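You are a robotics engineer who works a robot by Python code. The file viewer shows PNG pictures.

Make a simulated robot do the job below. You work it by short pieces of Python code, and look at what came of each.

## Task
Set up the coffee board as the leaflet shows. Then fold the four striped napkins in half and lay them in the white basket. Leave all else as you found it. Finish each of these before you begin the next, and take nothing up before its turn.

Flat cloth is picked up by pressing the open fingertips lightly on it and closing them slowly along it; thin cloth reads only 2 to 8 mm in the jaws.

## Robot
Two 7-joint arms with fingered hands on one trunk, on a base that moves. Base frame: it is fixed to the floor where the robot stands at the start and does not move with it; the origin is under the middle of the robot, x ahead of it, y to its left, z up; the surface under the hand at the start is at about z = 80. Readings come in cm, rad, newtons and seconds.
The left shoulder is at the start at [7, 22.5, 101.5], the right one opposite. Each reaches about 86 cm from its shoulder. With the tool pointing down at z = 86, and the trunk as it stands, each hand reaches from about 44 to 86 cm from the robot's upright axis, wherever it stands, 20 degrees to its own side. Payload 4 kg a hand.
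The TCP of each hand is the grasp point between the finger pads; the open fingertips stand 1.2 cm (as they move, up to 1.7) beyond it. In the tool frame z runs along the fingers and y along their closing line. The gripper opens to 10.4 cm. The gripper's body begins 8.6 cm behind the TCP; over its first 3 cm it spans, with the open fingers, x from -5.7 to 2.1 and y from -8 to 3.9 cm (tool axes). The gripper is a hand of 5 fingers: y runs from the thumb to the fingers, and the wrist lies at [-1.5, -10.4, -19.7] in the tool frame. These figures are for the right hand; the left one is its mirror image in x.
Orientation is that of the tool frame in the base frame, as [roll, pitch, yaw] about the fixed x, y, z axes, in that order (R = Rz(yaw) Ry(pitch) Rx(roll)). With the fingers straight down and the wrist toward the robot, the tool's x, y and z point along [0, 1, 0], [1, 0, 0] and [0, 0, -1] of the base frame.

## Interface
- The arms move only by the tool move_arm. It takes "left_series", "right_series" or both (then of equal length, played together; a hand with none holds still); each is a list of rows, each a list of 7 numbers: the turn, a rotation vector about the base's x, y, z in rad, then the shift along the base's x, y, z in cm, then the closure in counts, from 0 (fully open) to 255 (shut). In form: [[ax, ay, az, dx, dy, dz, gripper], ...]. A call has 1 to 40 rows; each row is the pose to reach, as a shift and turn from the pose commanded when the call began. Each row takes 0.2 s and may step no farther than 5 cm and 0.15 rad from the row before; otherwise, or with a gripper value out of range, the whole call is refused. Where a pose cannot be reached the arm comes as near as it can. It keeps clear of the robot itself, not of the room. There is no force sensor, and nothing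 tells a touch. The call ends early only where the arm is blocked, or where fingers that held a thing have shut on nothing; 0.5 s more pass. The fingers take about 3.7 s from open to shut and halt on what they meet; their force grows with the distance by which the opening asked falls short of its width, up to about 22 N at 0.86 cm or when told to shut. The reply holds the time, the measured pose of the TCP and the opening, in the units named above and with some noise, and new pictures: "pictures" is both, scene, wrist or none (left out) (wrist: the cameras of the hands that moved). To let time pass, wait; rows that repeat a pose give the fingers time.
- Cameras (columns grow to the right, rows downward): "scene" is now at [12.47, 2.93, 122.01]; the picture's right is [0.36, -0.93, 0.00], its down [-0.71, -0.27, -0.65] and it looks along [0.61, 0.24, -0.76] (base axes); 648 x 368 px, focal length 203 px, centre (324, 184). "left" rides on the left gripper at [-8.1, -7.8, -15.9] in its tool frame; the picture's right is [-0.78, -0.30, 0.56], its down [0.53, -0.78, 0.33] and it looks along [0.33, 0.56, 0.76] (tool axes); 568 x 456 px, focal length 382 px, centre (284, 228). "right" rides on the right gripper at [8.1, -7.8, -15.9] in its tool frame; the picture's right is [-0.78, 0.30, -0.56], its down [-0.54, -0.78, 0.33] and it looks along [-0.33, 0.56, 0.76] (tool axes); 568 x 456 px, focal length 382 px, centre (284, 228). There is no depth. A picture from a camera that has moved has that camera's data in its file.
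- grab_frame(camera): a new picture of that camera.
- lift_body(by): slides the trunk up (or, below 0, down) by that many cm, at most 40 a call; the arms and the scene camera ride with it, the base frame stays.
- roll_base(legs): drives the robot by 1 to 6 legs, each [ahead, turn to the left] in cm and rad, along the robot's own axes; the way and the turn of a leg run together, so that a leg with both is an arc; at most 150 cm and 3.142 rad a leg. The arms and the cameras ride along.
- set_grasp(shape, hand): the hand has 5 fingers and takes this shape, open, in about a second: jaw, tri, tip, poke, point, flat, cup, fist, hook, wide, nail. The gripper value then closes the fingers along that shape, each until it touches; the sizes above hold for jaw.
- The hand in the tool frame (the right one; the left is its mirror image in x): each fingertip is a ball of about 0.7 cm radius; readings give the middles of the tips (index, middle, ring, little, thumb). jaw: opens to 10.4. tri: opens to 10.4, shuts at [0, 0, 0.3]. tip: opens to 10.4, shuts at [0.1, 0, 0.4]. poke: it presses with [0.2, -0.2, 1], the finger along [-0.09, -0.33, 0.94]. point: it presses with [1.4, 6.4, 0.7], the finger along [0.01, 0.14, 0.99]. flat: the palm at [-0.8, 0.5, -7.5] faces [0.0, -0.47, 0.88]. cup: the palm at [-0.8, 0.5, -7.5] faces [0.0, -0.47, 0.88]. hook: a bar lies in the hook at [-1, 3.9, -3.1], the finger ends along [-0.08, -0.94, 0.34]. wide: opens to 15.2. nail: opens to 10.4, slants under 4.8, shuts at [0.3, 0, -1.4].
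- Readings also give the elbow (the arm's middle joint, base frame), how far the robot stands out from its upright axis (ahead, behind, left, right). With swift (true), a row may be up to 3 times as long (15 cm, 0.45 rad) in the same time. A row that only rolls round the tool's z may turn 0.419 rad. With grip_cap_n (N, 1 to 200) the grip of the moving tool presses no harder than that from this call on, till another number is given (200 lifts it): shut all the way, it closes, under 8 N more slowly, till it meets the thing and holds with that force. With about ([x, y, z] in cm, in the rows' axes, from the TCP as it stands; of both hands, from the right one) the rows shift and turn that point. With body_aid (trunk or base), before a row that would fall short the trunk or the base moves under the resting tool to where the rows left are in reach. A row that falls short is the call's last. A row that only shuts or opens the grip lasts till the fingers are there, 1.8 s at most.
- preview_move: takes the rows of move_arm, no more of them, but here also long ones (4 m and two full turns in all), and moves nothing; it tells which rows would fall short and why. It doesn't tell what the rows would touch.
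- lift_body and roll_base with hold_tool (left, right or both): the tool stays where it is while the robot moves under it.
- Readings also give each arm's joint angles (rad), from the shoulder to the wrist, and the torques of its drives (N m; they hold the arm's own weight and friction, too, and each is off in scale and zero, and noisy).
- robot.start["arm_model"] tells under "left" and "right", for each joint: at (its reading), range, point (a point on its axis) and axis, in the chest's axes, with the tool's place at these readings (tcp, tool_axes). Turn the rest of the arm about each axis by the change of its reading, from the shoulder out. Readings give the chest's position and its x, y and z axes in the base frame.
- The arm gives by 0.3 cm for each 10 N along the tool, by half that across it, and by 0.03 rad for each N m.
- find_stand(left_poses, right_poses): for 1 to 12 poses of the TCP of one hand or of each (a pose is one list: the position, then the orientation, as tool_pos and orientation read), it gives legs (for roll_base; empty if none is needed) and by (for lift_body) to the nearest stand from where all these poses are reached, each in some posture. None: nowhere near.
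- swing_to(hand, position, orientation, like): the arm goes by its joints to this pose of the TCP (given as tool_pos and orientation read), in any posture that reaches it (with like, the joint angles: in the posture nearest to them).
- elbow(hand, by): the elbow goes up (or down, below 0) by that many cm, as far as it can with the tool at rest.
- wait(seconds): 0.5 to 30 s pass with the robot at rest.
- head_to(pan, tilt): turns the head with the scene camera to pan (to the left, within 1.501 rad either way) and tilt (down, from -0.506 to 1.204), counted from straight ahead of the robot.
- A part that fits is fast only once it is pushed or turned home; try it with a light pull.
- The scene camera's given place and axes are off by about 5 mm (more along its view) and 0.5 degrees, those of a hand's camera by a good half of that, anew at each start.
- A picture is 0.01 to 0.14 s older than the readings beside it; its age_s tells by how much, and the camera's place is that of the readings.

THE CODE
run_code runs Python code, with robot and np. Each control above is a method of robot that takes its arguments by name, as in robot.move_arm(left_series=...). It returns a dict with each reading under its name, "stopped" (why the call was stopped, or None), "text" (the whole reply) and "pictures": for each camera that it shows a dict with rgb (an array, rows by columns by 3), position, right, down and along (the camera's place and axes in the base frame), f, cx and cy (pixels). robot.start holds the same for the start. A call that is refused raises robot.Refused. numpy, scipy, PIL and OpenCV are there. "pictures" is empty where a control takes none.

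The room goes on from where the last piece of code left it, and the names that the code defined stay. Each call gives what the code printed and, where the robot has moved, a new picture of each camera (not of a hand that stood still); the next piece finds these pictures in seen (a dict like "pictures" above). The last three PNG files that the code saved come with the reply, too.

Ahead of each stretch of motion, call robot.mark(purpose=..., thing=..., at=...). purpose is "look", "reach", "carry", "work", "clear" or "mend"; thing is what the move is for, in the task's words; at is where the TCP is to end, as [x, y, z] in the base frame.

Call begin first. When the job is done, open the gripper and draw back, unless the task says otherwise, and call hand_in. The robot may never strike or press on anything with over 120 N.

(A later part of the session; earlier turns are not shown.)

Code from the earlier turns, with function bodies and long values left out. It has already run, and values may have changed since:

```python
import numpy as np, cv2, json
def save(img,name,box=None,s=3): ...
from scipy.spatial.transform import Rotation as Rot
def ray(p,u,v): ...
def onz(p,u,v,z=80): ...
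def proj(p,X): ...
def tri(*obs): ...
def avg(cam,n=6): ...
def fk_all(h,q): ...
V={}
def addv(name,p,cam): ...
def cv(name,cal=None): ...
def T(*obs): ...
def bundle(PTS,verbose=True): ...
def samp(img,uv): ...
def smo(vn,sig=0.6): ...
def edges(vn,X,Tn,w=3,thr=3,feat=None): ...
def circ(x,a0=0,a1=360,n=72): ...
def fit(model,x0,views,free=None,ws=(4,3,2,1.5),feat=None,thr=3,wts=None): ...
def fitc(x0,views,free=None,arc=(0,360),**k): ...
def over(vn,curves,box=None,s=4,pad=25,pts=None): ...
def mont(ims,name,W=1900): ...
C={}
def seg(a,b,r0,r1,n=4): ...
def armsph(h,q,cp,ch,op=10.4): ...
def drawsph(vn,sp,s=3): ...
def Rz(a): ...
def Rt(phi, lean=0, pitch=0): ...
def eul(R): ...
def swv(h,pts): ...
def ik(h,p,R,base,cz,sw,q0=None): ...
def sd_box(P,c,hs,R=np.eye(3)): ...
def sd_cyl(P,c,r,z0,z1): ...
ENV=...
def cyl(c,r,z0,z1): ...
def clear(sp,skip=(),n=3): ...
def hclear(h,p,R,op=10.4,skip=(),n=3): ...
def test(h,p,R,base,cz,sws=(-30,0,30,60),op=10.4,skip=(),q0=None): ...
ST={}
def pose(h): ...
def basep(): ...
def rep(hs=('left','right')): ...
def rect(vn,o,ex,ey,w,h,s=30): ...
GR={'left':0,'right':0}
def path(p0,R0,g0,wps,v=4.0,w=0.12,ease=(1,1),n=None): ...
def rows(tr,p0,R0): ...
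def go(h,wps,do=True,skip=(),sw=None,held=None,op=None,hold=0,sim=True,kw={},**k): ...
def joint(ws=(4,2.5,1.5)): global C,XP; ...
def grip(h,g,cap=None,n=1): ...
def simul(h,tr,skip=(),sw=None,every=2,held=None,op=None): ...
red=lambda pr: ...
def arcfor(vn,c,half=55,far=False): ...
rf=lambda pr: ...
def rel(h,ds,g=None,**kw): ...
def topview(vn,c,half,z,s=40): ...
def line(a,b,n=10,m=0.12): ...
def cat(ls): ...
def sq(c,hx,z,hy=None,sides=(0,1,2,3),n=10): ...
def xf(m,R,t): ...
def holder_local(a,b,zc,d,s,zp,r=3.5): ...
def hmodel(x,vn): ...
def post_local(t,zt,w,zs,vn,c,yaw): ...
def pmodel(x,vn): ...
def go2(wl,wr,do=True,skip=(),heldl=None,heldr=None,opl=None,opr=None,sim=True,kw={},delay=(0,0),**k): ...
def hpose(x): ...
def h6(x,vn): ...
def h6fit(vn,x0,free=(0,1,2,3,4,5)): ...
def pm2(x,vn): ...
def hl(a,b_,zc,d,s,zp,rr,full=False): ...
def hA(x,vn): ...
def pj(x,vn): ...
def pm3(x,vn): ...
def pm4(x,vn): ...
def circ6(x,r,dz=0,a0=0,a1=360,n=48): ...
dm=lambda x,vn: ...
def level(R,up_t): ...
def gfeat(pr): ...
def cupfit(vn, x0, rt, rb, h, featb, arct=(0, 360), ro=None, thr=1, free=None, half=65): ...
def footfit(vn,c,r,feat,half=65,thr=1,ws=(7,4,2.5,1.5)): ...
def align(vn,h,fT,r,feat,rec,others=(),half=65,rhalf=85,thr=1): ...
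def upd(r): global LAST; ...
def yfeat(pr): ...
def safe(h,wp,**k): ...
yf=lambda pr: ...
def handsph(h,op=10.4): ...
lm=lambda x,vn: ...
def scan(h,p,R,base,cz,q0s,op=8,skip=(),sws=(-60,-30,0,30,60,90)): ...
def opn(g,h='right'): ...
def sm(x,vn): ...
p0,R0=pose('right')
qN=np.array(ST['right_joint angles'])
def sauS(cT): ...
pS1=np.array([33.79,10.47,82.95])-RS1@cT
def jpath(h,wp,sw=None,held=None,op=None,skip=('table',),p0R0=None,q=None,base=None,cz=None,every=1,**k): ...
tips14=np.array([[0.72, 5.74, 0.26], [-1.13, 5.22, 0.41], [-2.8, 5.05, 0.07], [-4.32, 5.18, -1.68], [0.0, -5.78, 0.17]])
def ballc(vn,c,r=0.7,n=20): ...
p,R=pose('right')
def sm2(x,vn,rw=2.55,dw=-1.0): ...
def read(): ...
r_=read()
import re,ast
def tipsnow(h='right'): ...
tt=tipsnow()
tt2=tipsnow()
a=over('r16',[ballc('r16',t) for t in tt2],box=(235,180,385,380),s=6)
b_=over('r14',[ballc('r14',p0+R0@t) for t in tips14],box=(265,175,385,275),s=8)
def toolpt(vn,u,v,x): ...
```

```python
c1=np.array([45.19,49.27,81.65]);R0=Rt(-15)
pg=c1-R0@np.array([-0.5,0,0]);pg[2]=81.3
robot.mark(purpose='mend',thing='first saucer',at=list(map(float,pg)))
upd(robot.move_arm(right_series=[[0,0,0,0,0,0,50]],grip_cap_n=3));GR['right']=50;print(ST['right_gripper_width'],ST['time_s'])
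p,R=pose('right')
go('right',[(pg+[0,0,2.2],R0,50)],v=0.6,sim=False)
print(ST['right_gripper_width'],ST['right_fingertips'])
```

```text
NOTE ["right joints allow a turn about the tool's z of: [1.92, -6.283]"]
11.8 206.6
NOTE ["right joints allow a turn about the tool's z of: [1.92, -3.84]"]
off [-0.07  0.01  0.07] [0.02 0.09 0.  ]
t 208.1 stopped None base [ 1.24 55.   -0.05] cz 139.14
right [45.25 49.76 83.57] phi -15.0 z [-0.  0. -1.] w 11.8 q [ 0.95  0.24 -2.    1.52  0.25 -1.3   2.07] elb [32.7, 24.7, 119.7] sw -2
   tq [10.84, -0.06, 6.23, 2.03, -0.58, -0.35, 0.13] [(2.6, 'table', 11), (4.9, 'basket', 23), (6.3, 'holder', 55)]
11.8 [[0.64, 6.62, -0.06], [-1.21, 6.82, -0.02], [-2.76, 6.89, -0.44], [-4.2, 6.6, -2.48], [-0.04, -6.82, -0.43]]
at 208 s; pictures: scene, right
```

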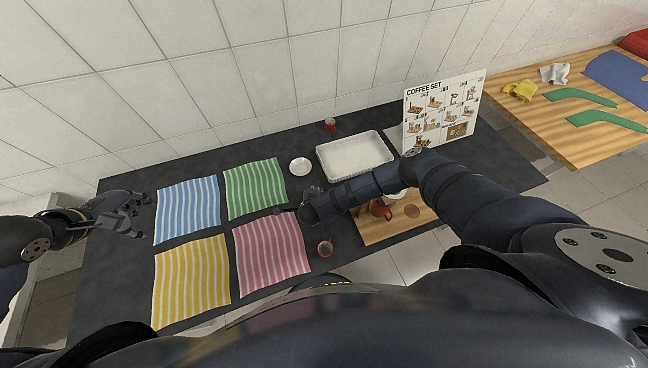

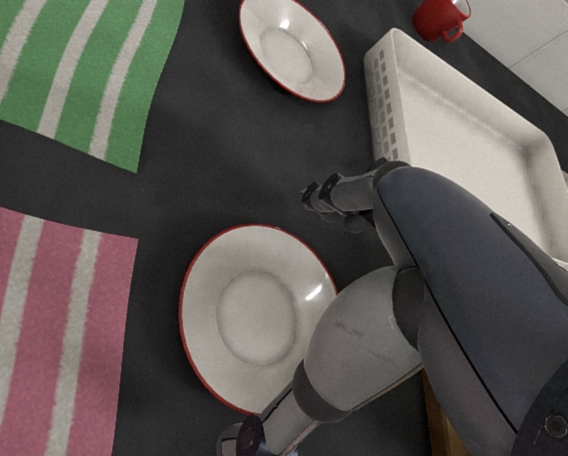

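```python
go('right',[(pg,R0,50)],v=1.2,sim=False)
grip('right',255,3)
addv('r17',avg('right',4),'right');p0,R0m=pose('right')
print((tipsnow()-p0)@R0m)
s17=fit(sm2,np.r_[c1,0,0],['r17'],free=[0,1,2,3,4],ws=(5,3,1.5,1.5));print(s17,np.degrees(s17[0][3:]),R0m.T@(s17[0][:3]-p0))
save(V['r17']['rgb'],'b.png',box=(180,170,420,450),s=5)
```

```text
NOTE ["right joints allow a turn about the tool's z of: [1.745, -3.142]"]
off [-0.03 -0.01 -0.06] [0.02 0.09 0.  ]
t 209.2 stopped None base [ 1.24 54.99 -0.05] cz 139.08
right [45.29 49.74 81.24] phi -15.0 z [-0.  0. -1.] w 11.8 q [ 0.93  0.21 -2.03  1.44  0.24 -1.24  2.09] elb [32.3, 25.6, 118.8] sw -1
   tq [9.9, -0.75, 6.46, 1.78, -0.56, -0.24, 0.06] [(0.3, 'table', 11), (4.3, 'basket', 21), (5.1, 'holder', 55)]
NOTE ["right joints allow a turn about the tool's z of: [1.745, -3.142]"]
grip 255 w 10.01 [[0.61, 5.46, 0.33], [-1.11, 4.07, 0.4], [-2.85, 4.34, 0.03], [-4.31, 5.34, -1.72], [0.1, -6.36, -0.07]] [45.32, 49.75, 81.27] t 211.7 None
[[ 0.57  5.42  0.36]
 [-1.12  4.11  0.36]
 [-2.79  4.45 -0.04]
 [-4.33  5.28 -1.74]
 [ 0.11 -6.36 -0.02]]
(array([44.66, 49.42, 81.73, -0.  , -0.02]), 0.08, 36) [-0.21 -1.22] [-0.49 -0.55 -0.46]
at 212 s; pictures: scene, right, b.png
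```

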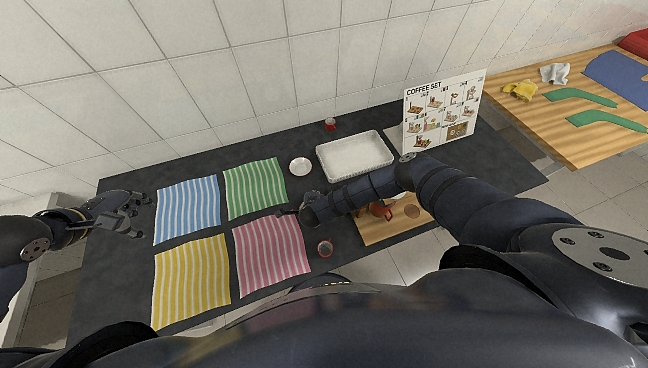

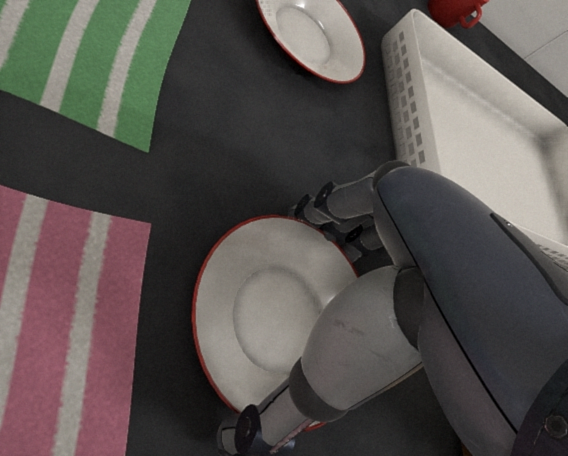

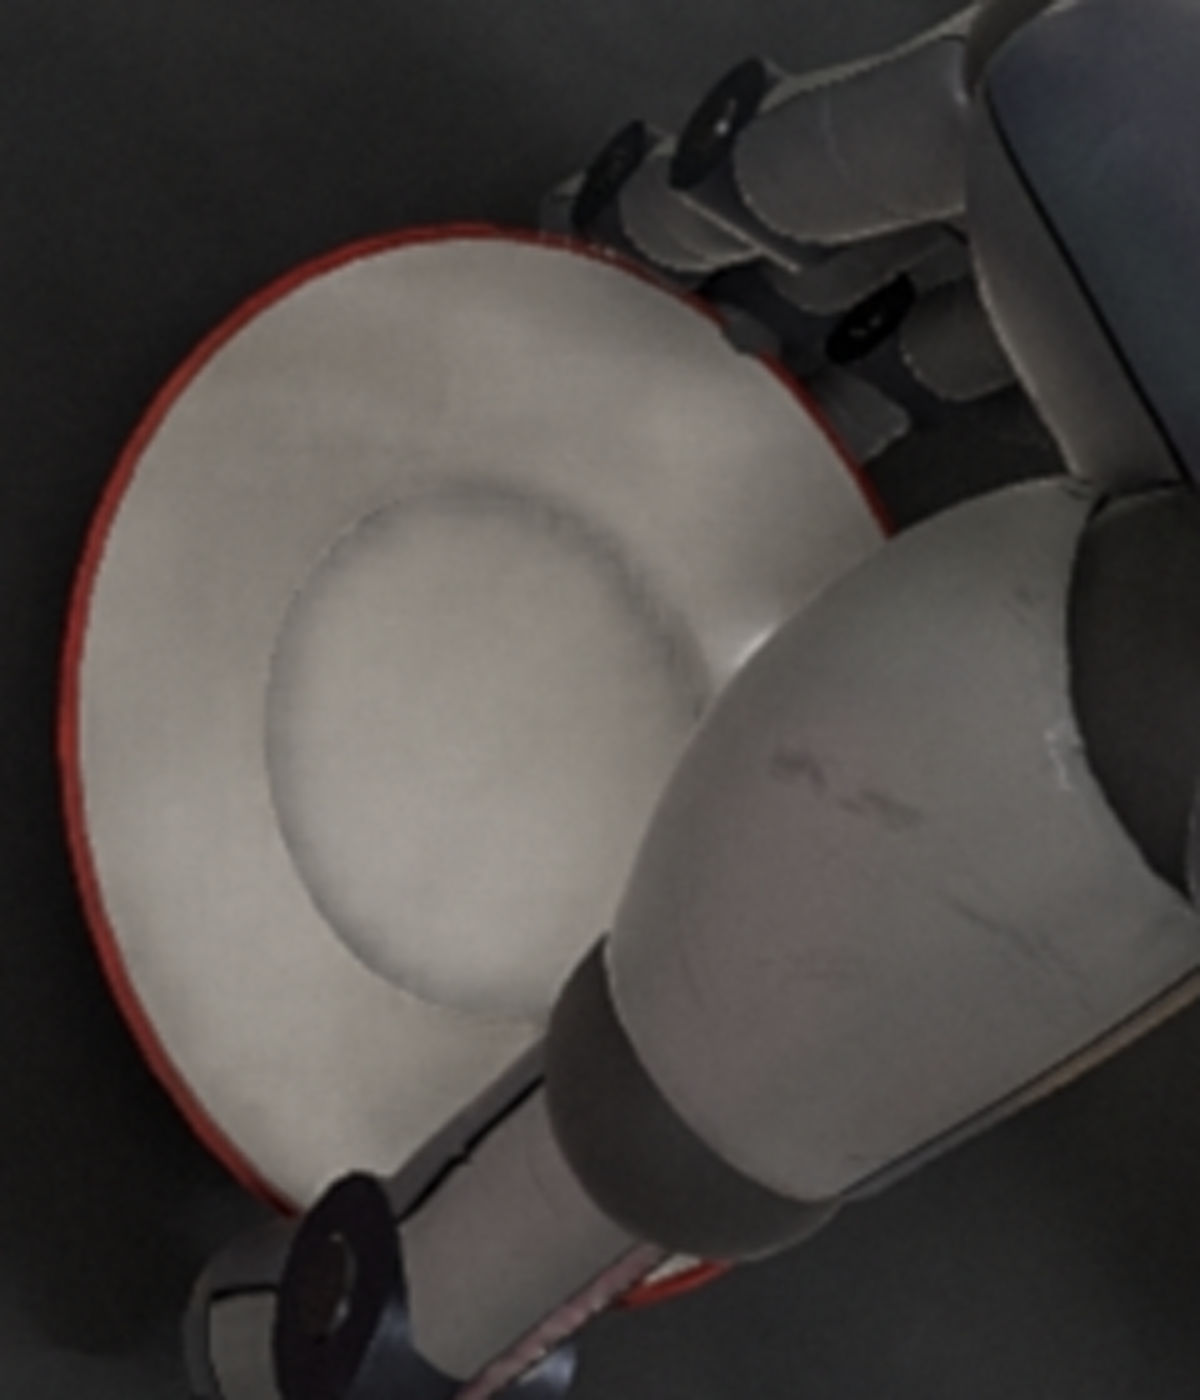

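```python
print('nail',toolpt('r16',235+125/6,180+975/6,0.4),toolpt('r16',235+125/6,180+975/6,0.0))
robot.mark(purpose='carry',thing='first saucer',at=list(map(float,pS1)))
rel('right',[(0,0,0.2),(0,0,0.5),(0,0,0.85),(0,0,1.2)])
addv('r18',avg('right',4),'right');p,R=pose('right')
print((tipsnow()-p)@R)
s18=fit(sm2,np.r_[s17[0][:3]+[0,0,1.2],0,0],['r18'],free=[0,1,2,3,4],ws=(10,6,3,1.5,1.5));print(s18,np.degrees(s18[0][3:]),R.T@(s18[0][:3]-p))
mont([over('r18',[sm2(s18[0],'r18')[0]],box=(180,170,420,450),s=5)],'m.png')
```

```text
nail [ 0.4  -2.29  0.9 ] [ 0.   -2.01  1.74]
NOTE ["right joints allow a turn about the tool's z of: [1.92, -3.316]"]
t 212.9 stopped None base [ 1.25 54.99 -0.05] cz 139.08
right [45.41 49.75 82.43] phi -15.0 z [-0.  0. -1.] w 9.84 q [ 0.94  0.23 -2.02  1.48  0.25 -1.27  2.08] elb [32.5, 25.1, 119.3] sw -2
   tq [10.7, -0.29, 6.8, 2.12, -0.51, -0.36, 0.05] [(1.4, 'table', 11), (5.0, 'basket', 21), (5.6, 'holder', 55)]
[[ 0.52  5.23  0.43]
 [-1.15  4.02  0.33]
 [-2.82  4.37 -0.07]
 [-4.37  5.92 -2.17]
 [-0.01 -6.43 -0.07]]
(array([44.67, 49.39, 82.82, -0.06, -0.02]), 0.07, 51) [-3.69 -1.02] [-0.54 -0.62 -0.39]
at 213 s; pictures: scene, right, m.png
```

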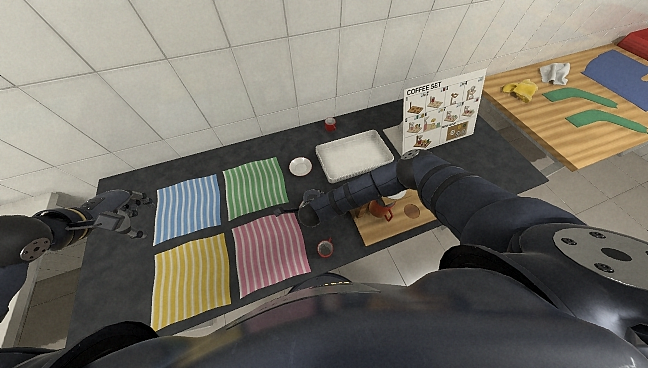

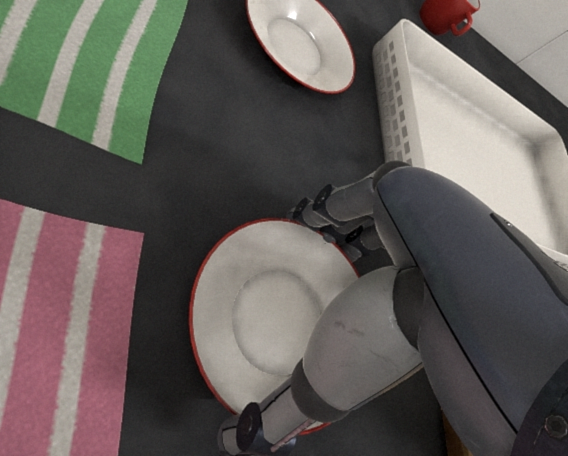

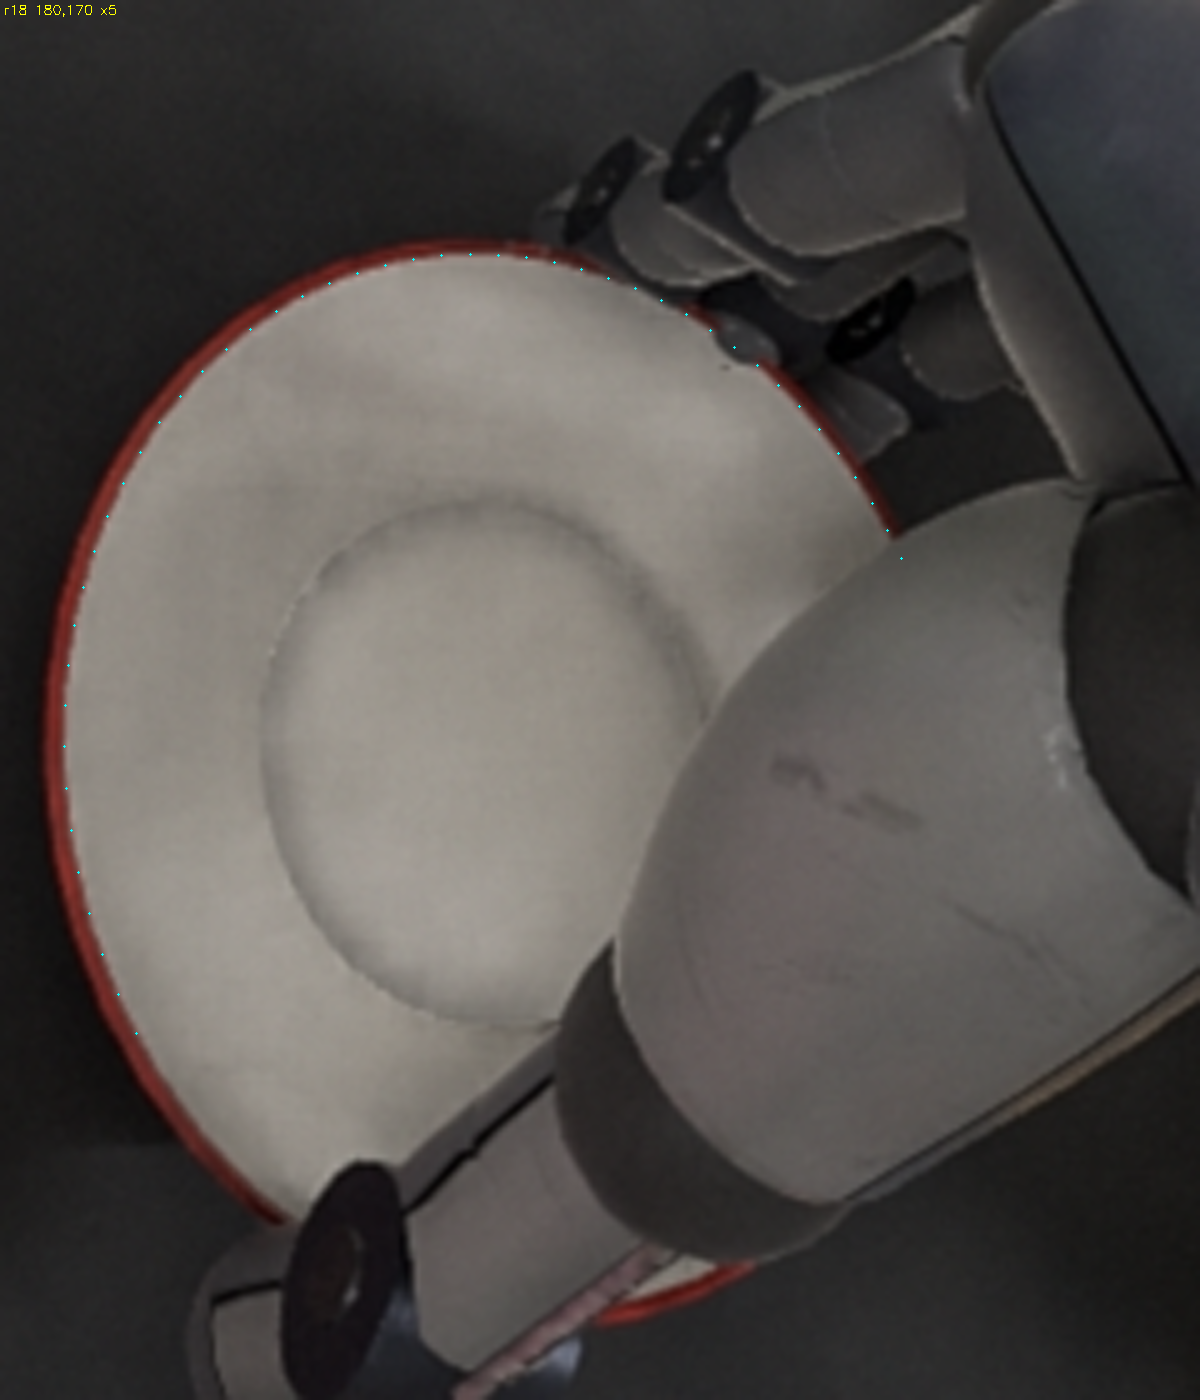

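```python
def saufit(vn,x0,h='right'):
    addv(vn,avg(h,4),h);p,R=pose(h)
    s=fit(sm2,x0,[vn],free=[0,1,2,3,4],ws=(10,6,3,1.5,1.5));n=Rot.from_rotvec([s[0][3],s[0][4],0]).apply([0,0,1.])
    print(vn,s,'tilt',np.degrees(s[0][3:]),'cT',R.T@(s[0][:3]-p),'nT',np.degrees(R.T@n)[:2]);return s[0],R.T@(s[0][:3]-p),R.T@n
upd(robot.wait(seconds=1.5));print(ST['right_fingertips'],ST['right_gripper_width'])
s19,cT,nT=saufit('r19',s18[0])
mont([over('r19',[sm2(s19,'r19')[0]],box=(180,170,420,450),s=4)],'m.png')
```

```text
[[0.6, 5.27, 0.46], [-1.11, 4.07, 0.4], [-2.85, 4.34, 0.03], [-4.29, 6.07, -2.03], [-0.02, -6.41, -0.14]] 9.84
r19 (array([44.64, 49.39, 82.78, -0.06, -0.02]), 0.06, 51) tilt [-3.71 -1.02] cT [-0.54 -0.62 -0.38] nT [ 3.32 -2.03]
at 214 s; pictures: scene, m.png
```

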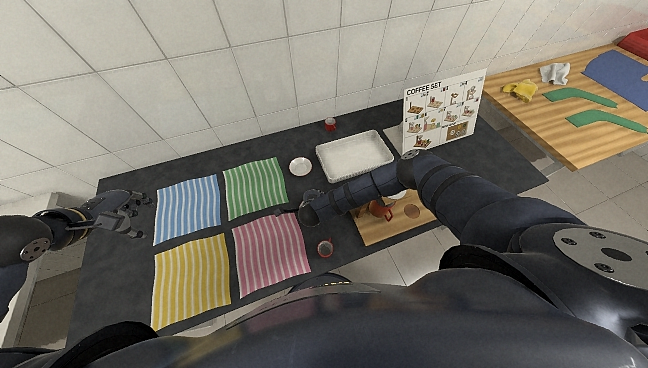

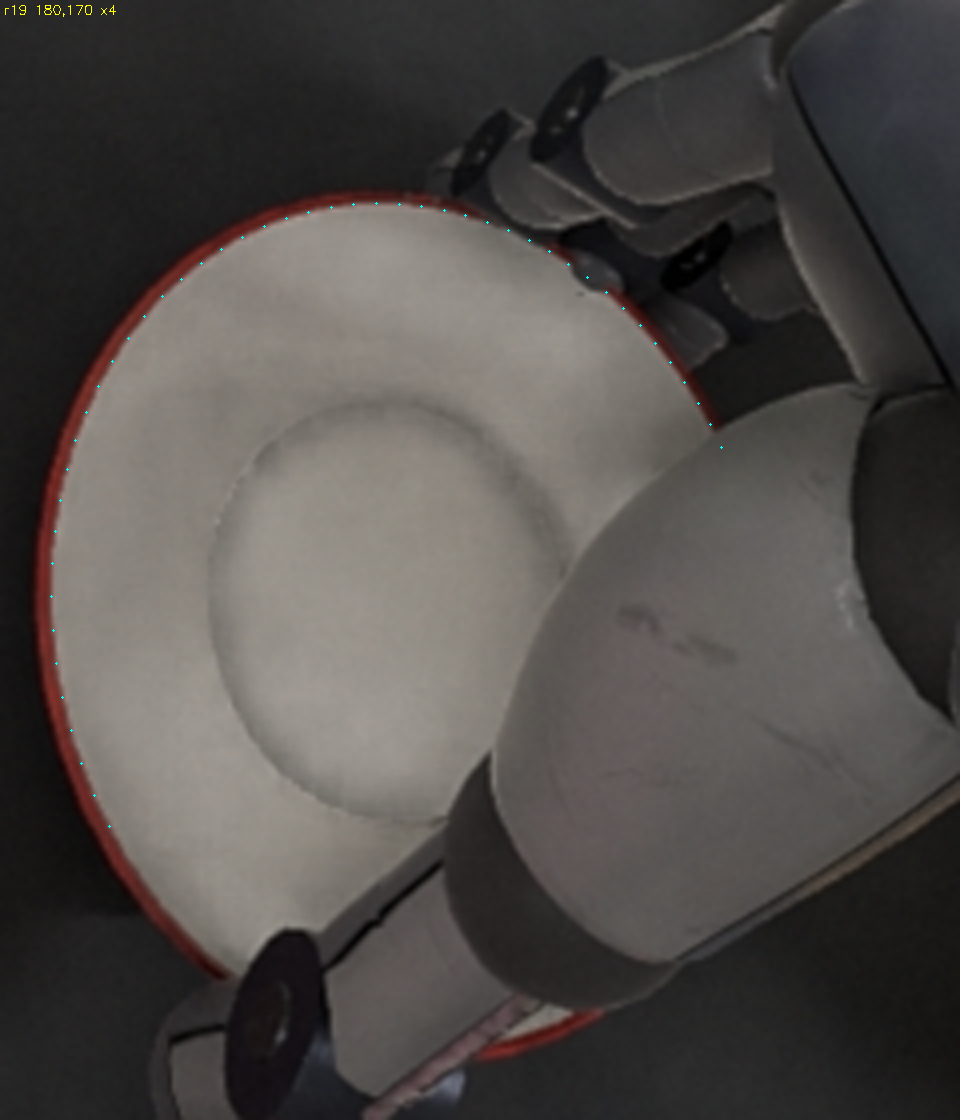

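```python
fT=cT-1.62*nT;print(fT,nT)
def rollfix(R,nT,k=1.0):  # turn about tool y so that the saucer has no roll
    a=np.arctan2(nT[0],-nT[2]);return R@Rot.from_euler('y',a*k).as_matrix()
RS1=rollfix(Rt(62),nT);print(RS1@nT)
pS1=np.array([33.79,10.47,81.6])-RS1@fT;print(pS1)
hs=sauS(cT);p0,R0=pose('right')
wp=[(p0+[0.3,0,3.5],R0,None),([51,45,89],Rt(-10),None),([56,34,91],Rt(5),None),([56,20,92.5],Rt(24),None),([48,8,93],Rt(45),None),([37,6,92],Rt(59),None),(pS1+[0,-1.2,6],RS1,None),(pS1+[0,0,2.2],RS1,None)]
jpath('right',wp,held=hs,op=10.6,v=3.2,w=0.09,every=2)
```

```text
[-0.64 -0.56  1.24] [ 0.06 -0.04 -1.  ]
[-0.02 -0.03  1.  ]
[33.56 11.23 82.87]
0 [45.4 49.8 83.6] -15 [ 0.96  0.24 -2.01  1.52  0.26 -1.3   2.07] 0.0 [(5.2, 'basket', 23), (6.3, 'holder', 55)]
2 [48.  48.  87.8] -13 [ 1.02  0.33 -1.93  1.62  0.3  -1.3   1.95] 0.0 [(5.2, 'basket', 17), (7.9, 'holder', 54)]
4 [52.  43.6 89.4] -8 [ 1.01  0.47 -1.8   1.62  0.29 -1.15  1.72] 0.0 [(4.5, 'basket', 11), (6.8, 'holder', 53)]
6 [55.  38.4 90.4] -1 [ 0.98  0.62 -1.67  1.59  0.34 -0.96  1.43] 0.0 [(5.0, 'basket', 81), (5.6, 'holder', 45)]
8 [56.  32.4 91.2] 7 [ 0.91  0.77 -1.52  1.58  0.46 -0.76  1.08] 0.0 [(5.2, 'holder', 44), (5.8, 'basket', 81)]
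10 [56.  26.3 92. ] 15 [ 0.81  0.89 -1.34  1.53  0.72 -0.61  0.61] 0.0 [(5.4, 'holder', 44), (5.6, 'dripB', 44)]
12 [56.  20.1 92.5] 24 [ 0.74  0.96 -1.19  1.41  1.2  -0.55 -0.05] 0.0 [(6.0, 'holder', 43), (6.4, 'dripB', 47)]
14 [54.2 14.3 92.8] 32 [ 0.65  1.02 -1.03  1.3   1.61 -0.62 -0.66] 0.0 [(4.0, 'yellowB', 30), (6.7, 'holder', 47)]
16 [50.3  9.5 93. ] 41 [ 0.5   1.08 -0.84  1.24  1.83 -0.77 -1.06] 0.0 [(4.1, 'greenB', 77), (4.2, 'yellowB', 80)]
18 [44.8  7.1 92.9] 50 [ 0.26  1.12 -0.58  1.28  1.89 -0.91 -1.32] 0.0 [(3.6, 'greenB', 76), (3.8, 'yellowB', 5)]
20 [38.7  6.1 92.3] 57 [-0.06  1.13 -0.26  1.35  1.88 -1.01 -1.48] 0.0 [(3.2, 'yellowB', 17), (3.6, 'greenB', 75)]
22 [34.1  8.6 90.2] 62 [-0.24  1.08 -0.13  1.44  1.83 -1.05 -1.51] 0.0 [(2.8, 'dripB', 2), (3.8, 'yellowB', 17)]
24 [33.6 11.1 85.9] 62 [-0.17  1.01 -0.26  1.38  1.8  -0.99 -1.54] 0.0 [(1.4, 'pot', 2), (2.6, 'yellowB', 23)]
25 [33.6 11.2 85.1] 62 [-0.15  1.   -0.28  1.36  1.8  -0.98 -1.56] 0.0 [(1.3, 'pot', 2), (2.3, 'board', 81)]
at 214 s; pictures: none, as the robot has not moved
```

```python
RS1=rollfix(Rt(60),nT);pS1=np.array([33.79,10.47,81.6])-RS1@fT
wp=[(p0+[0.3,0,3.5],R0,None),([51,45,89],Rt(-10),None),([56,34,91],Rt(5),None),([56,20,92.5],Rt(24),None),([48,8,93],Rt(44),None),([37,6,92],Rt(57),None),(pS1+[-0.3,-1.5,6],RS1,None),(pS1+[0,-0.2,2.0],RS1,None)]
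safe('right',wp,held=hs,op=10.6,v=2.8,w=0.08,skip=('table',))
p,R=pose('right');print(ST['right_fingertips'])
n=R@nT
s20,cT2,nT2=saufit('r20',np.r_[p+R@cT,-n[1],n[0]])
mont([over('r20',[sm2(s20,'r20')[0]]+[circ(C[k],n=48)[0] for k in ['rS1','rS2','rP']],box=(0,0,568,456),s=3)],'m.png')
```

```text
sim right rows 29 ikerr 0.0 q [-0.17  0.99 -0.27  1.35  1.8  -0.96 -1.54] sw -2 [(1.5, 'pot', 2, 28), (2.1, 'board', 81, 28), (2.1, 'yellowB', 22, 28), (3.0, 'dripB', 2, 26)]
NOTE ["right joints allow a turn about the tool's z of: [0.524, -4.189]"]
off [-0.02  0.    0.01] [ 0.28 -0.16  0.1 ]
t 220.7 stopped None base [ 1.23 54.96 -0.05] cz 139.16
right [33.56 11.04 84.88] phi 60.1 z [-0.05  0.03 -1.  ] w 9.84 q [ 0.99  1.23 -2.07  1.35 -0.18  0.56  0.99] elb [15.3, 1.1, 131.5] sw 50
   tq [6.01, 7.1, 5.24, -1.83, 0.53, 0.23, 0.15] [(1.6, 'pot', 2), (2.1, 'yellowB', 22), (2.2, 'board', 11)]
[[0.6, 5.27, 0.46], [-1.11, 4.07, 0.4], [-2.85, 4.34, 0.03], [-4.29, 6.07, -2.03], [-0.02, -6.41, -0.14]]
r20 (array([33.76, 10.19, 85.2 ,  0.02, -0.05]), 0.09, 52) tilt [ 0.94 -2.85] cT [-0.58 -0.64 -0.35] nT [ 5.32 -1.92]
at 221 s; pictures: scene, right, m.png
```

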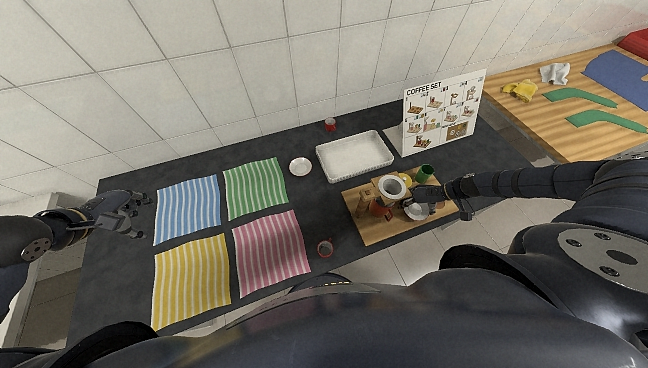

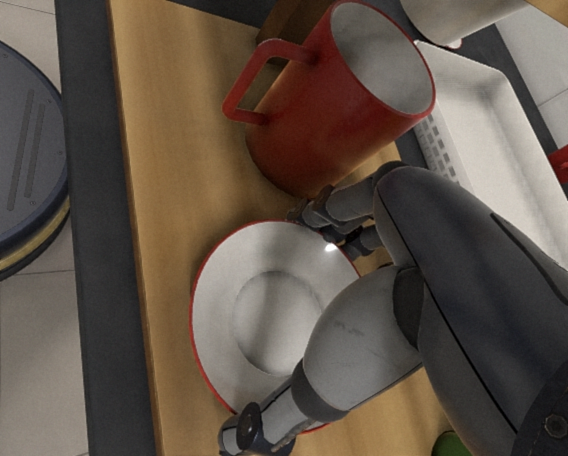

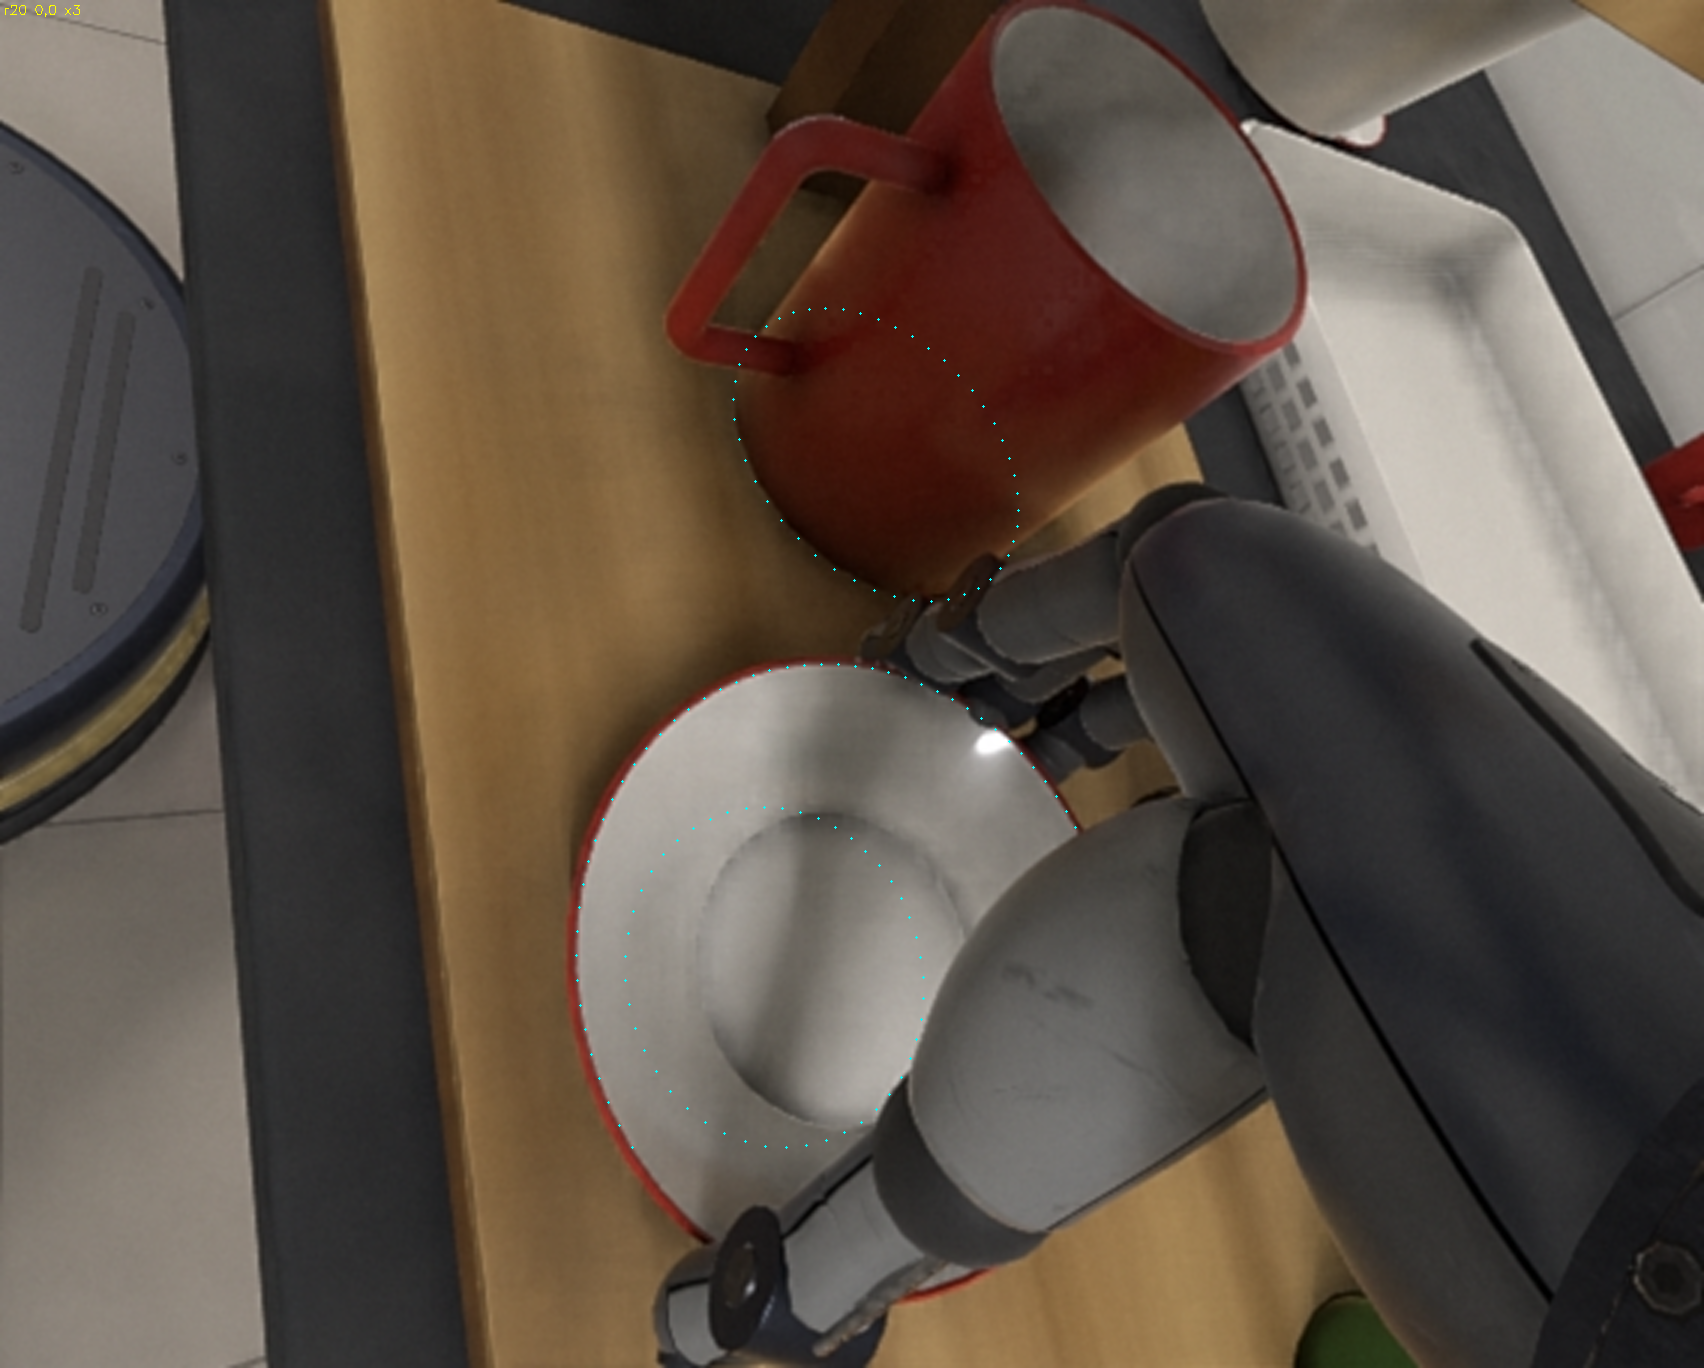

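```python
print(fitc(C['potB'],['r20'],free=[0,1],ws=(4,2,1.5)),C['potB'])
print(fit(lambda x,v:circ(x,*arcfor(v,C['rP'],60),40),C['rP'],['r20'],free=[0,1],ws=(3,2,1.5)),C['rP'])
cT,nT=cT2,nT2;fT=cT-1.62*nT
RS1=rollfix(Rt(60),nT);pS1=np.array([33.79,10.47,81.56])-RS1@fT-0.06*RS1[:,1];print(pS1,RS1@nT)
go('right',[(pS1+[0,0,0.9],RS1,None),(pS1,RS1,None)],v=0.7,w=0.03,sim=False)
p,R=pose('right');n=R@nT;print(ST['right_fingertips'])
s21,_,_=saufit('r21',np.r_[p+R@cT,-n[1],n[0]])
```

```text
(array([38.34, 22.8 , 91.45,  3.8 ]), 0.51, 56) [38.47 22.81 91.45  3.8 ]
(array([38.51, 23.04, 81.76,  4.18]), 0.19, 36) [38.47 22.96 81.76  4.18]
[33.52 11.23 82.88] [-0.02 -0.03  1.  ]
NOTE ["right joints allow a turn about the tool's z of: [0.698, -4.189]"]
off [-0.04  0.    0.21] [ 0.02 -0.01 -0.  ]
t 221.8 stopped None base [ 1.2  55.   -0.05] cz 139.17
right [33.48 11.23 83.09] phi 60.0 z [-0.08  0.05 -1.  ] w 9.82 q [ 0.94  1.17 -2.06  1.26 -0.15  0.6   0.99] elb [16.5, 1.8, 130.0] sw 51
   tq [5.66, 6.8, 4.49, -2.86, 0.32, 0.07, 0.07] [(0.4, 'board', 11), (1.5, 'pot', 2), (1.7, 'yellowB', 20)]
[[0.6, 5.27, 0.46], [-1.14, 4.02, 0.27], [-2.85, 4.34, 0.03], [-4.29, 6.07, -2.03], [-0.02, -6.41, -0.14]]
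r21 (array([33.69, 10.37, 83.46,  0.02, -0.03]), 0.13, 50) tilt [ 1.07 -1.74] cT [-0.57 -0.64 -0.42] nT [ 6.28 -1.77]
at 222 s; pictures: scene, right
```

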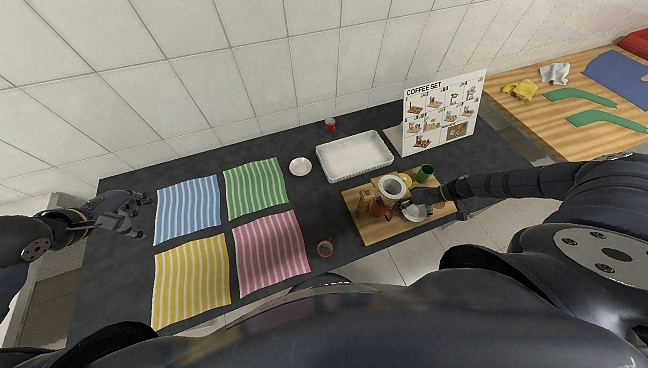

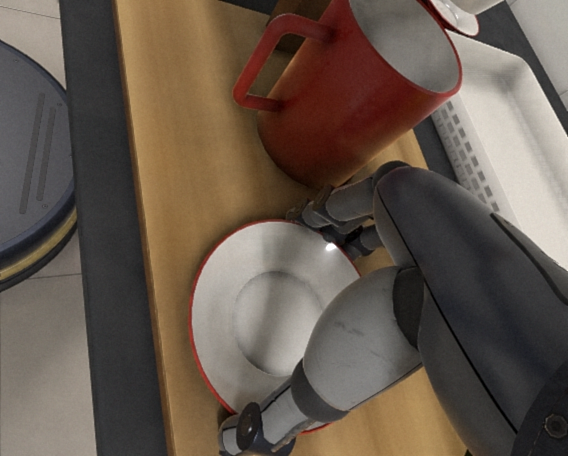

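```python
robot.mark(purpose='clear',thing='first saucer',at=[33.3,10.7,86.0])
upd(robot.move_arm(right_series=[[0,0,0,0.05,0.06,0.12,255],[0,0,0,0.05,0.06,0.12,62]]));GR['right']=62
print(ST['right_gripper_width'],ST['right_fingertips'],ST['right_tool_pos'],ST['time_s'])
s22,cT3,_=saufit('r22',np.r_[33.75,10.45,83.1,0,0]);p,R=pose('right');print((tipsnow()-p)@R)
mont([over('r22',[sm2(s22,'r22')[0]],box=(170,150,420,456),s=4)],'m.png')
```

```text
NOTE ["right joints allow a turn about the tool's z of: [0.698, -4.189]"]
11.27 [[0.54, 6.01, 0.16], [-1.05, 6.47, 0.06], [-2.91, 6.54, -0.29], [-4.28, 6.31, -2.27], [0.26, -6.51, -0.19]] [33.48, 11.24, 83.06] 223.5
r22 (array([33.67, 10.39, 83.02, -0.  , -0.  ]), 0.08, 53) tilt [-0.15 -0.14] cT [-0.59 -0.64 -0.01] nT [ 5.51 -0.14]
[[ 0.44  6.04  0.18]
 [-1.23  6.54  0.12]
 [-2.81  6.55 -0.33]
 [-4.35  6.38 -2.28]
 [ 0.18 -6.49 -0.2 ]]
at 223 s; pictures: scene, right, m.png
```

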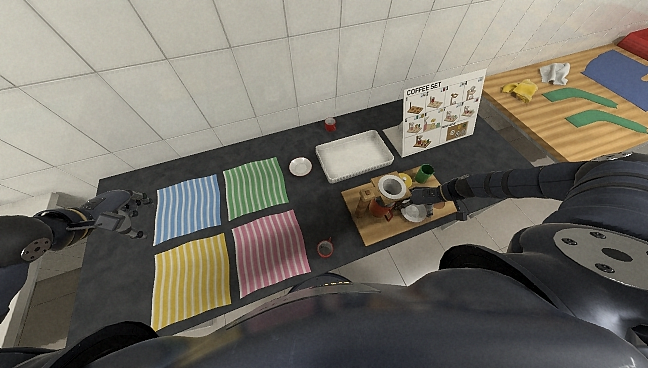

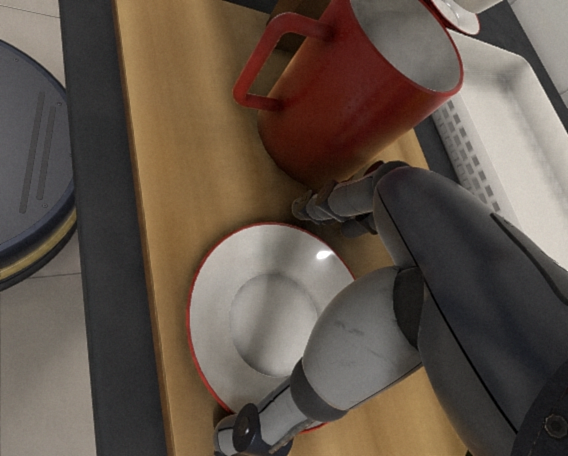

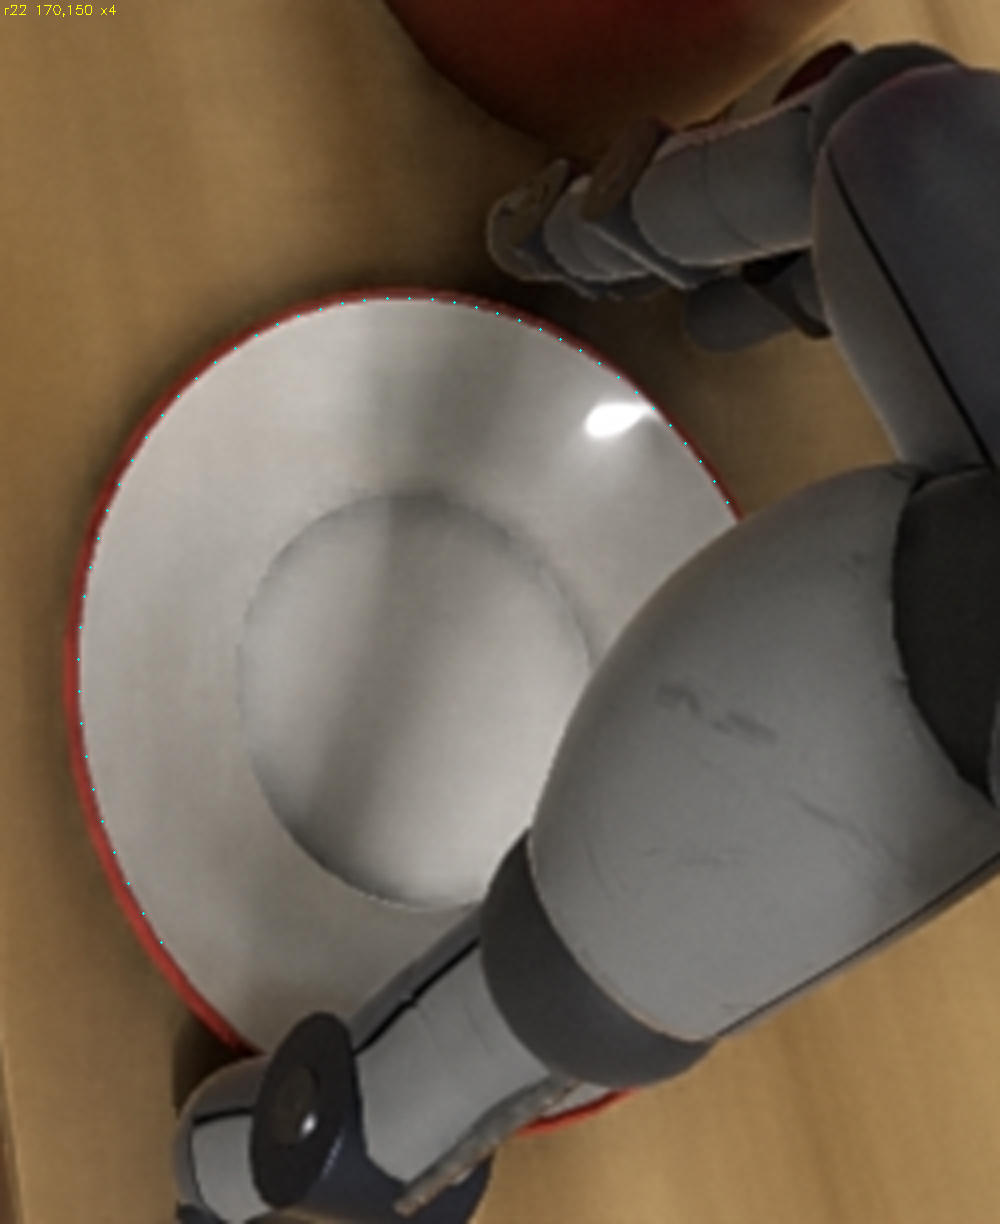

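```python
ENV['sauA']=cyl([33.7,10.4],5.3,81.7,83.05)
c2=np.array([66.96,49.6,81.66]);R2=Rt(8);pg=c2-R2@np.array([-0.5,-0.25,0]);pg[2]=81.3
p0,R0=pose('right');d=-R0[:,1]*[1,1,0]
wp=[(p0+0.35*d+[0,0,0.5],R0,None),(p0+0.6*d+[0,0,3.5],R0,None),([37,6.5,92],Rt(57),50),([48,8,93],Rt(44),None),([57,20,92.5],Rt(26),None),([63,37,92],Rt(13),None),(pg+[0,0,9],R2,None)]
jpath('right',wp,op=12,v=4,w=0.12,every=2,sw=40,skip=('table','board'))
go('right',wp,do=False,sim=False)
b,cz=basep()
scan('right',pg,R2,b,132.5,[qN,np.array(ST['right_joint angles'])],op=12,skip=('sau2',),sws=(-20,0,20,40,60))
```

```text
0 [33.2 10.8 84.5] 60 [ 0.68  1.25 -1.65  1.31 -0.49  0.63  1.21] 0.0 [(1.1, 'sauA', 11), (1.5, 'pot', 2)]
2 [34.9  7.9 90.5] 59 [ 1.    1.38 -1.89  1.43 -0.47  0.64  1.24] 0.0 [(3.2, 'dripB', 2), (3.3, 'yellowB', 17)]
4 [41.6  6.8 92.7] 52 [ 1.32  1.28 -2.18  1.34 -0.36  0.59  1.32] 0.0 [(3.1, 'yellowB', 11), (5.6, 'holder', 2)]
6 [49.1  8.5 93. ] 42 [ 1.38  1.12 -2.23  1.24 -0.28  0.48  1.5 ] 0.0 [(3.6, 'greenB', 30), (6.0, 'yellowB', 30)]
8 [54.  14.3 92.7] 33 [ 1.43  0.97 -2.3   1.3  -0.35  0.24  1.84] 0.0 [(3.6, 'yellowB', 30), (6.7, 'holder', 47)]
10 [57.5 21.1 92.5] 25 [ 1.53  0.76 -2.48  1.35 -1.17  0.01  2.98] 0.05 [(6.9, 'dripB', 47), (6.9, 'holder', 47)]
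12 [60.3 28.3 92.3] 19 [ 1.48  0.62 -2.37  1.36  0.59 -0.22  1.37] 0.0 [(7.0, 'basket', 11), (9.0, 'holder', 45)]
14 [62.6 35.7 92.1] 14 [ 1.47  0.42 -2.38  1.3   0.61 -0.36  1.56] 0.0 [(6.7, 'basket', 11), (11.1, 'holder', 45)]
16 [64.9 43.  91.4] 10 [ 1.43  0.21 -2.38  1.14  0.78 -0.43  1.56] 0.0 [(6.4, 'basket', 11), (8.7, 'sau2', 5)]
18 [66.8 49.1 90.5] 8 [ 1.37  0.01 -2.39  0.91  0.99 -0.45  1.45] 0.0 [(7.7, 'sau2', 11), (7.9, 'basket', 17)]
19 [67.1 50.1 90.3] 8 [ 1.35 -0.02 -2.39  0.86  1.04 -0.45  1.42] 0.0 [(7.6, 'sau2', 11), (8.4, 'basket', 17)]
every row is in reach
   sw-20 [ 0.94  0.07 -1.41  0.75  0.53 -0.69  0.86] (3.5, 'holder', 57)
   sw0 [ 1.07  0.06 -1.75  0.75  0.71 -0.61  1.04] (4.3, 'basket', 21)
   sw20 [ 1.18  0.02 -2.08  0.75  0.89 -0.52  1.21] (4.3, 'basket', 21)
   sw40 [ 1.28 -0.05 -2.4   0.75  1.07 -0.41  1.37] (4.3, 'basket', 21)
at 223 s; pictures: scene
```

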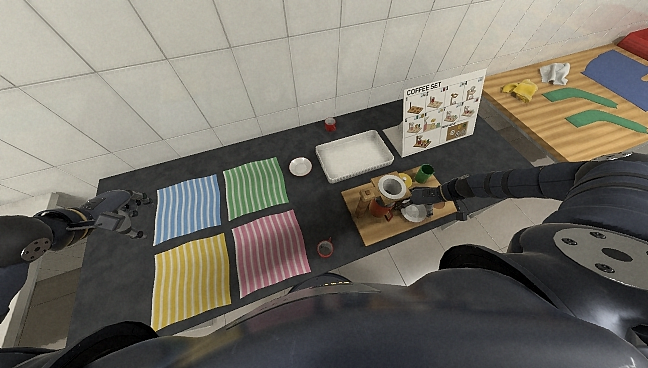

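```python
tr=[(p0+0.3*d+[0,0,0.4],R0,None),(p0+0.55*d+[0,0,2.2],R0,None)]
robot.mark(purpose='clear',thing='first saucer',at=list(map(float,tr[-1][0])))
go('right',tr,v=1.3,ease=(1,0),sim=False)
robot.mark(purpose='reach',thing='second saucer',at=list(map(float,pg)))
safe('right',[(p0+1.5*d+[0,0,5.5],R0,None),([37,6.5,92],Rt(57),48),([48,8,93],Rt(44),None),([57,20,92.5],Rt(26),None),([63,37,92],Rt(13),None),(pg+[0,0,9.5],R2,None)],op=12,skip=('table','board'),ease=(0,1))
upd(robot.lift_body(by=-6.5));rep()
s23,_,_=saufit('r23',np.r_[c2,0,0]);print(ST['right_fingertips'])
```

```text
NOTE ["right joints allow a turn about the tool's z of: [0.698, -4.189]"]
off [ 0.05 -0.    0.  ] [0. 0. 0.]
t 224.6 stopped None base [ 1.22 54.98 -0.05] cz 139.16
right [33.26 10.76 85.26] phi 60.0 z [-0.08  0.04 -1.  ] w 11.2 q [ 1.02  1.23 -2.09  1.34 -0.22  0.59  1.05] elb [15.5, 1.1, 131.8] sw 50
   tq [5.9, 6.21, 5.4, -2.31, 0.59, 0.34, 0.07] [(1.3, 'sauA', 11), (1.7, 'pot', 2), (2.1, 'yellowB', 22)]
sim right rows 19 ikerr 0.0 q [ 1.41 -0.07 -2.54  0.88  1.11 -0.39  1.51] sw 50 [(2.4, 'dripB', 2, 0), (2.7, 'pot', 2, 0), (3.1, 'yellowB', 17, 2), (4.4, 'greenB', 30, 4)]
NOTE ["right joints allow a turn about the tool's z of: [0.873, -0.175]"]
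off [-0.01  0.04 -0.04] [-0.16  0.3   0.03]
t 228.9 stopped None base [ 1.25 55.   -0.05] cz 139.05
right [67.13 50.17 90.76] phi 8.0 z [-0.01 -0.   -1.  ] w 12.35 q [ 1.25  0.07 -2.06  0.89  0.89 -0.58  1.24] elb [38.0, 29.8, 127.8] sw 20
   tq [15.82, -0.24, 6.14, -2.46, -0.3, 0.13, 0.12] [(8.0, 'sau2', 11), (8.7, 'basket', 17), (9.7, 'table', 11)]
t 230.2 stopped None base [ 1.23 54.98 -0.05] cz 132.61
left [ 40.62  90.39 104.39] phi -3.0 z [-0. -0. -1.] w 6.51 q [-0.62  1.03  0.53  2.39  0.86 -1.21  0.5 ] elb [3.0, 106.3, 118.5] sw -19
   tq [2.09, 8.2, 5.48, 2.35, -0.48, 0.77, 0.05] [(23.5, 'table', 5), (43.3, 'cup1', 30), (43.4, 'wall', 2)]
right [67.17 50.14 84.31] phi 8.0 z [-0. -0. -1.] w 12.35 q [ 1.25  0.07 -2.06  0.89  0.88 -0.58  1.24] elb [38.0, 29.8, 121.4] sw 20
   tq [14.9, -0.57, 6.15, -3.29, -0.24, 0.21, 0.02] [(2.0, 'sau2', 30), (3.3, 'table', 11), (5.1, 'basket', 23)]
r23 (array([66.79, 49.51, 81.58,  0.  ,  0.  ]), 0.07, 53) tilt [0.16 0.23] cT [-0.57 -0.46  2.73] nT [-0.19  0.12]
[[0.58, 6.84, -0.32], [-1.15, 6.97, -0.21], [-2.76, 6.93, -0.48], [-4.29, 6.45, -2.47], [0.0, -6.98, -0.42]]
at 230 s; pictures: scene, right, left
```

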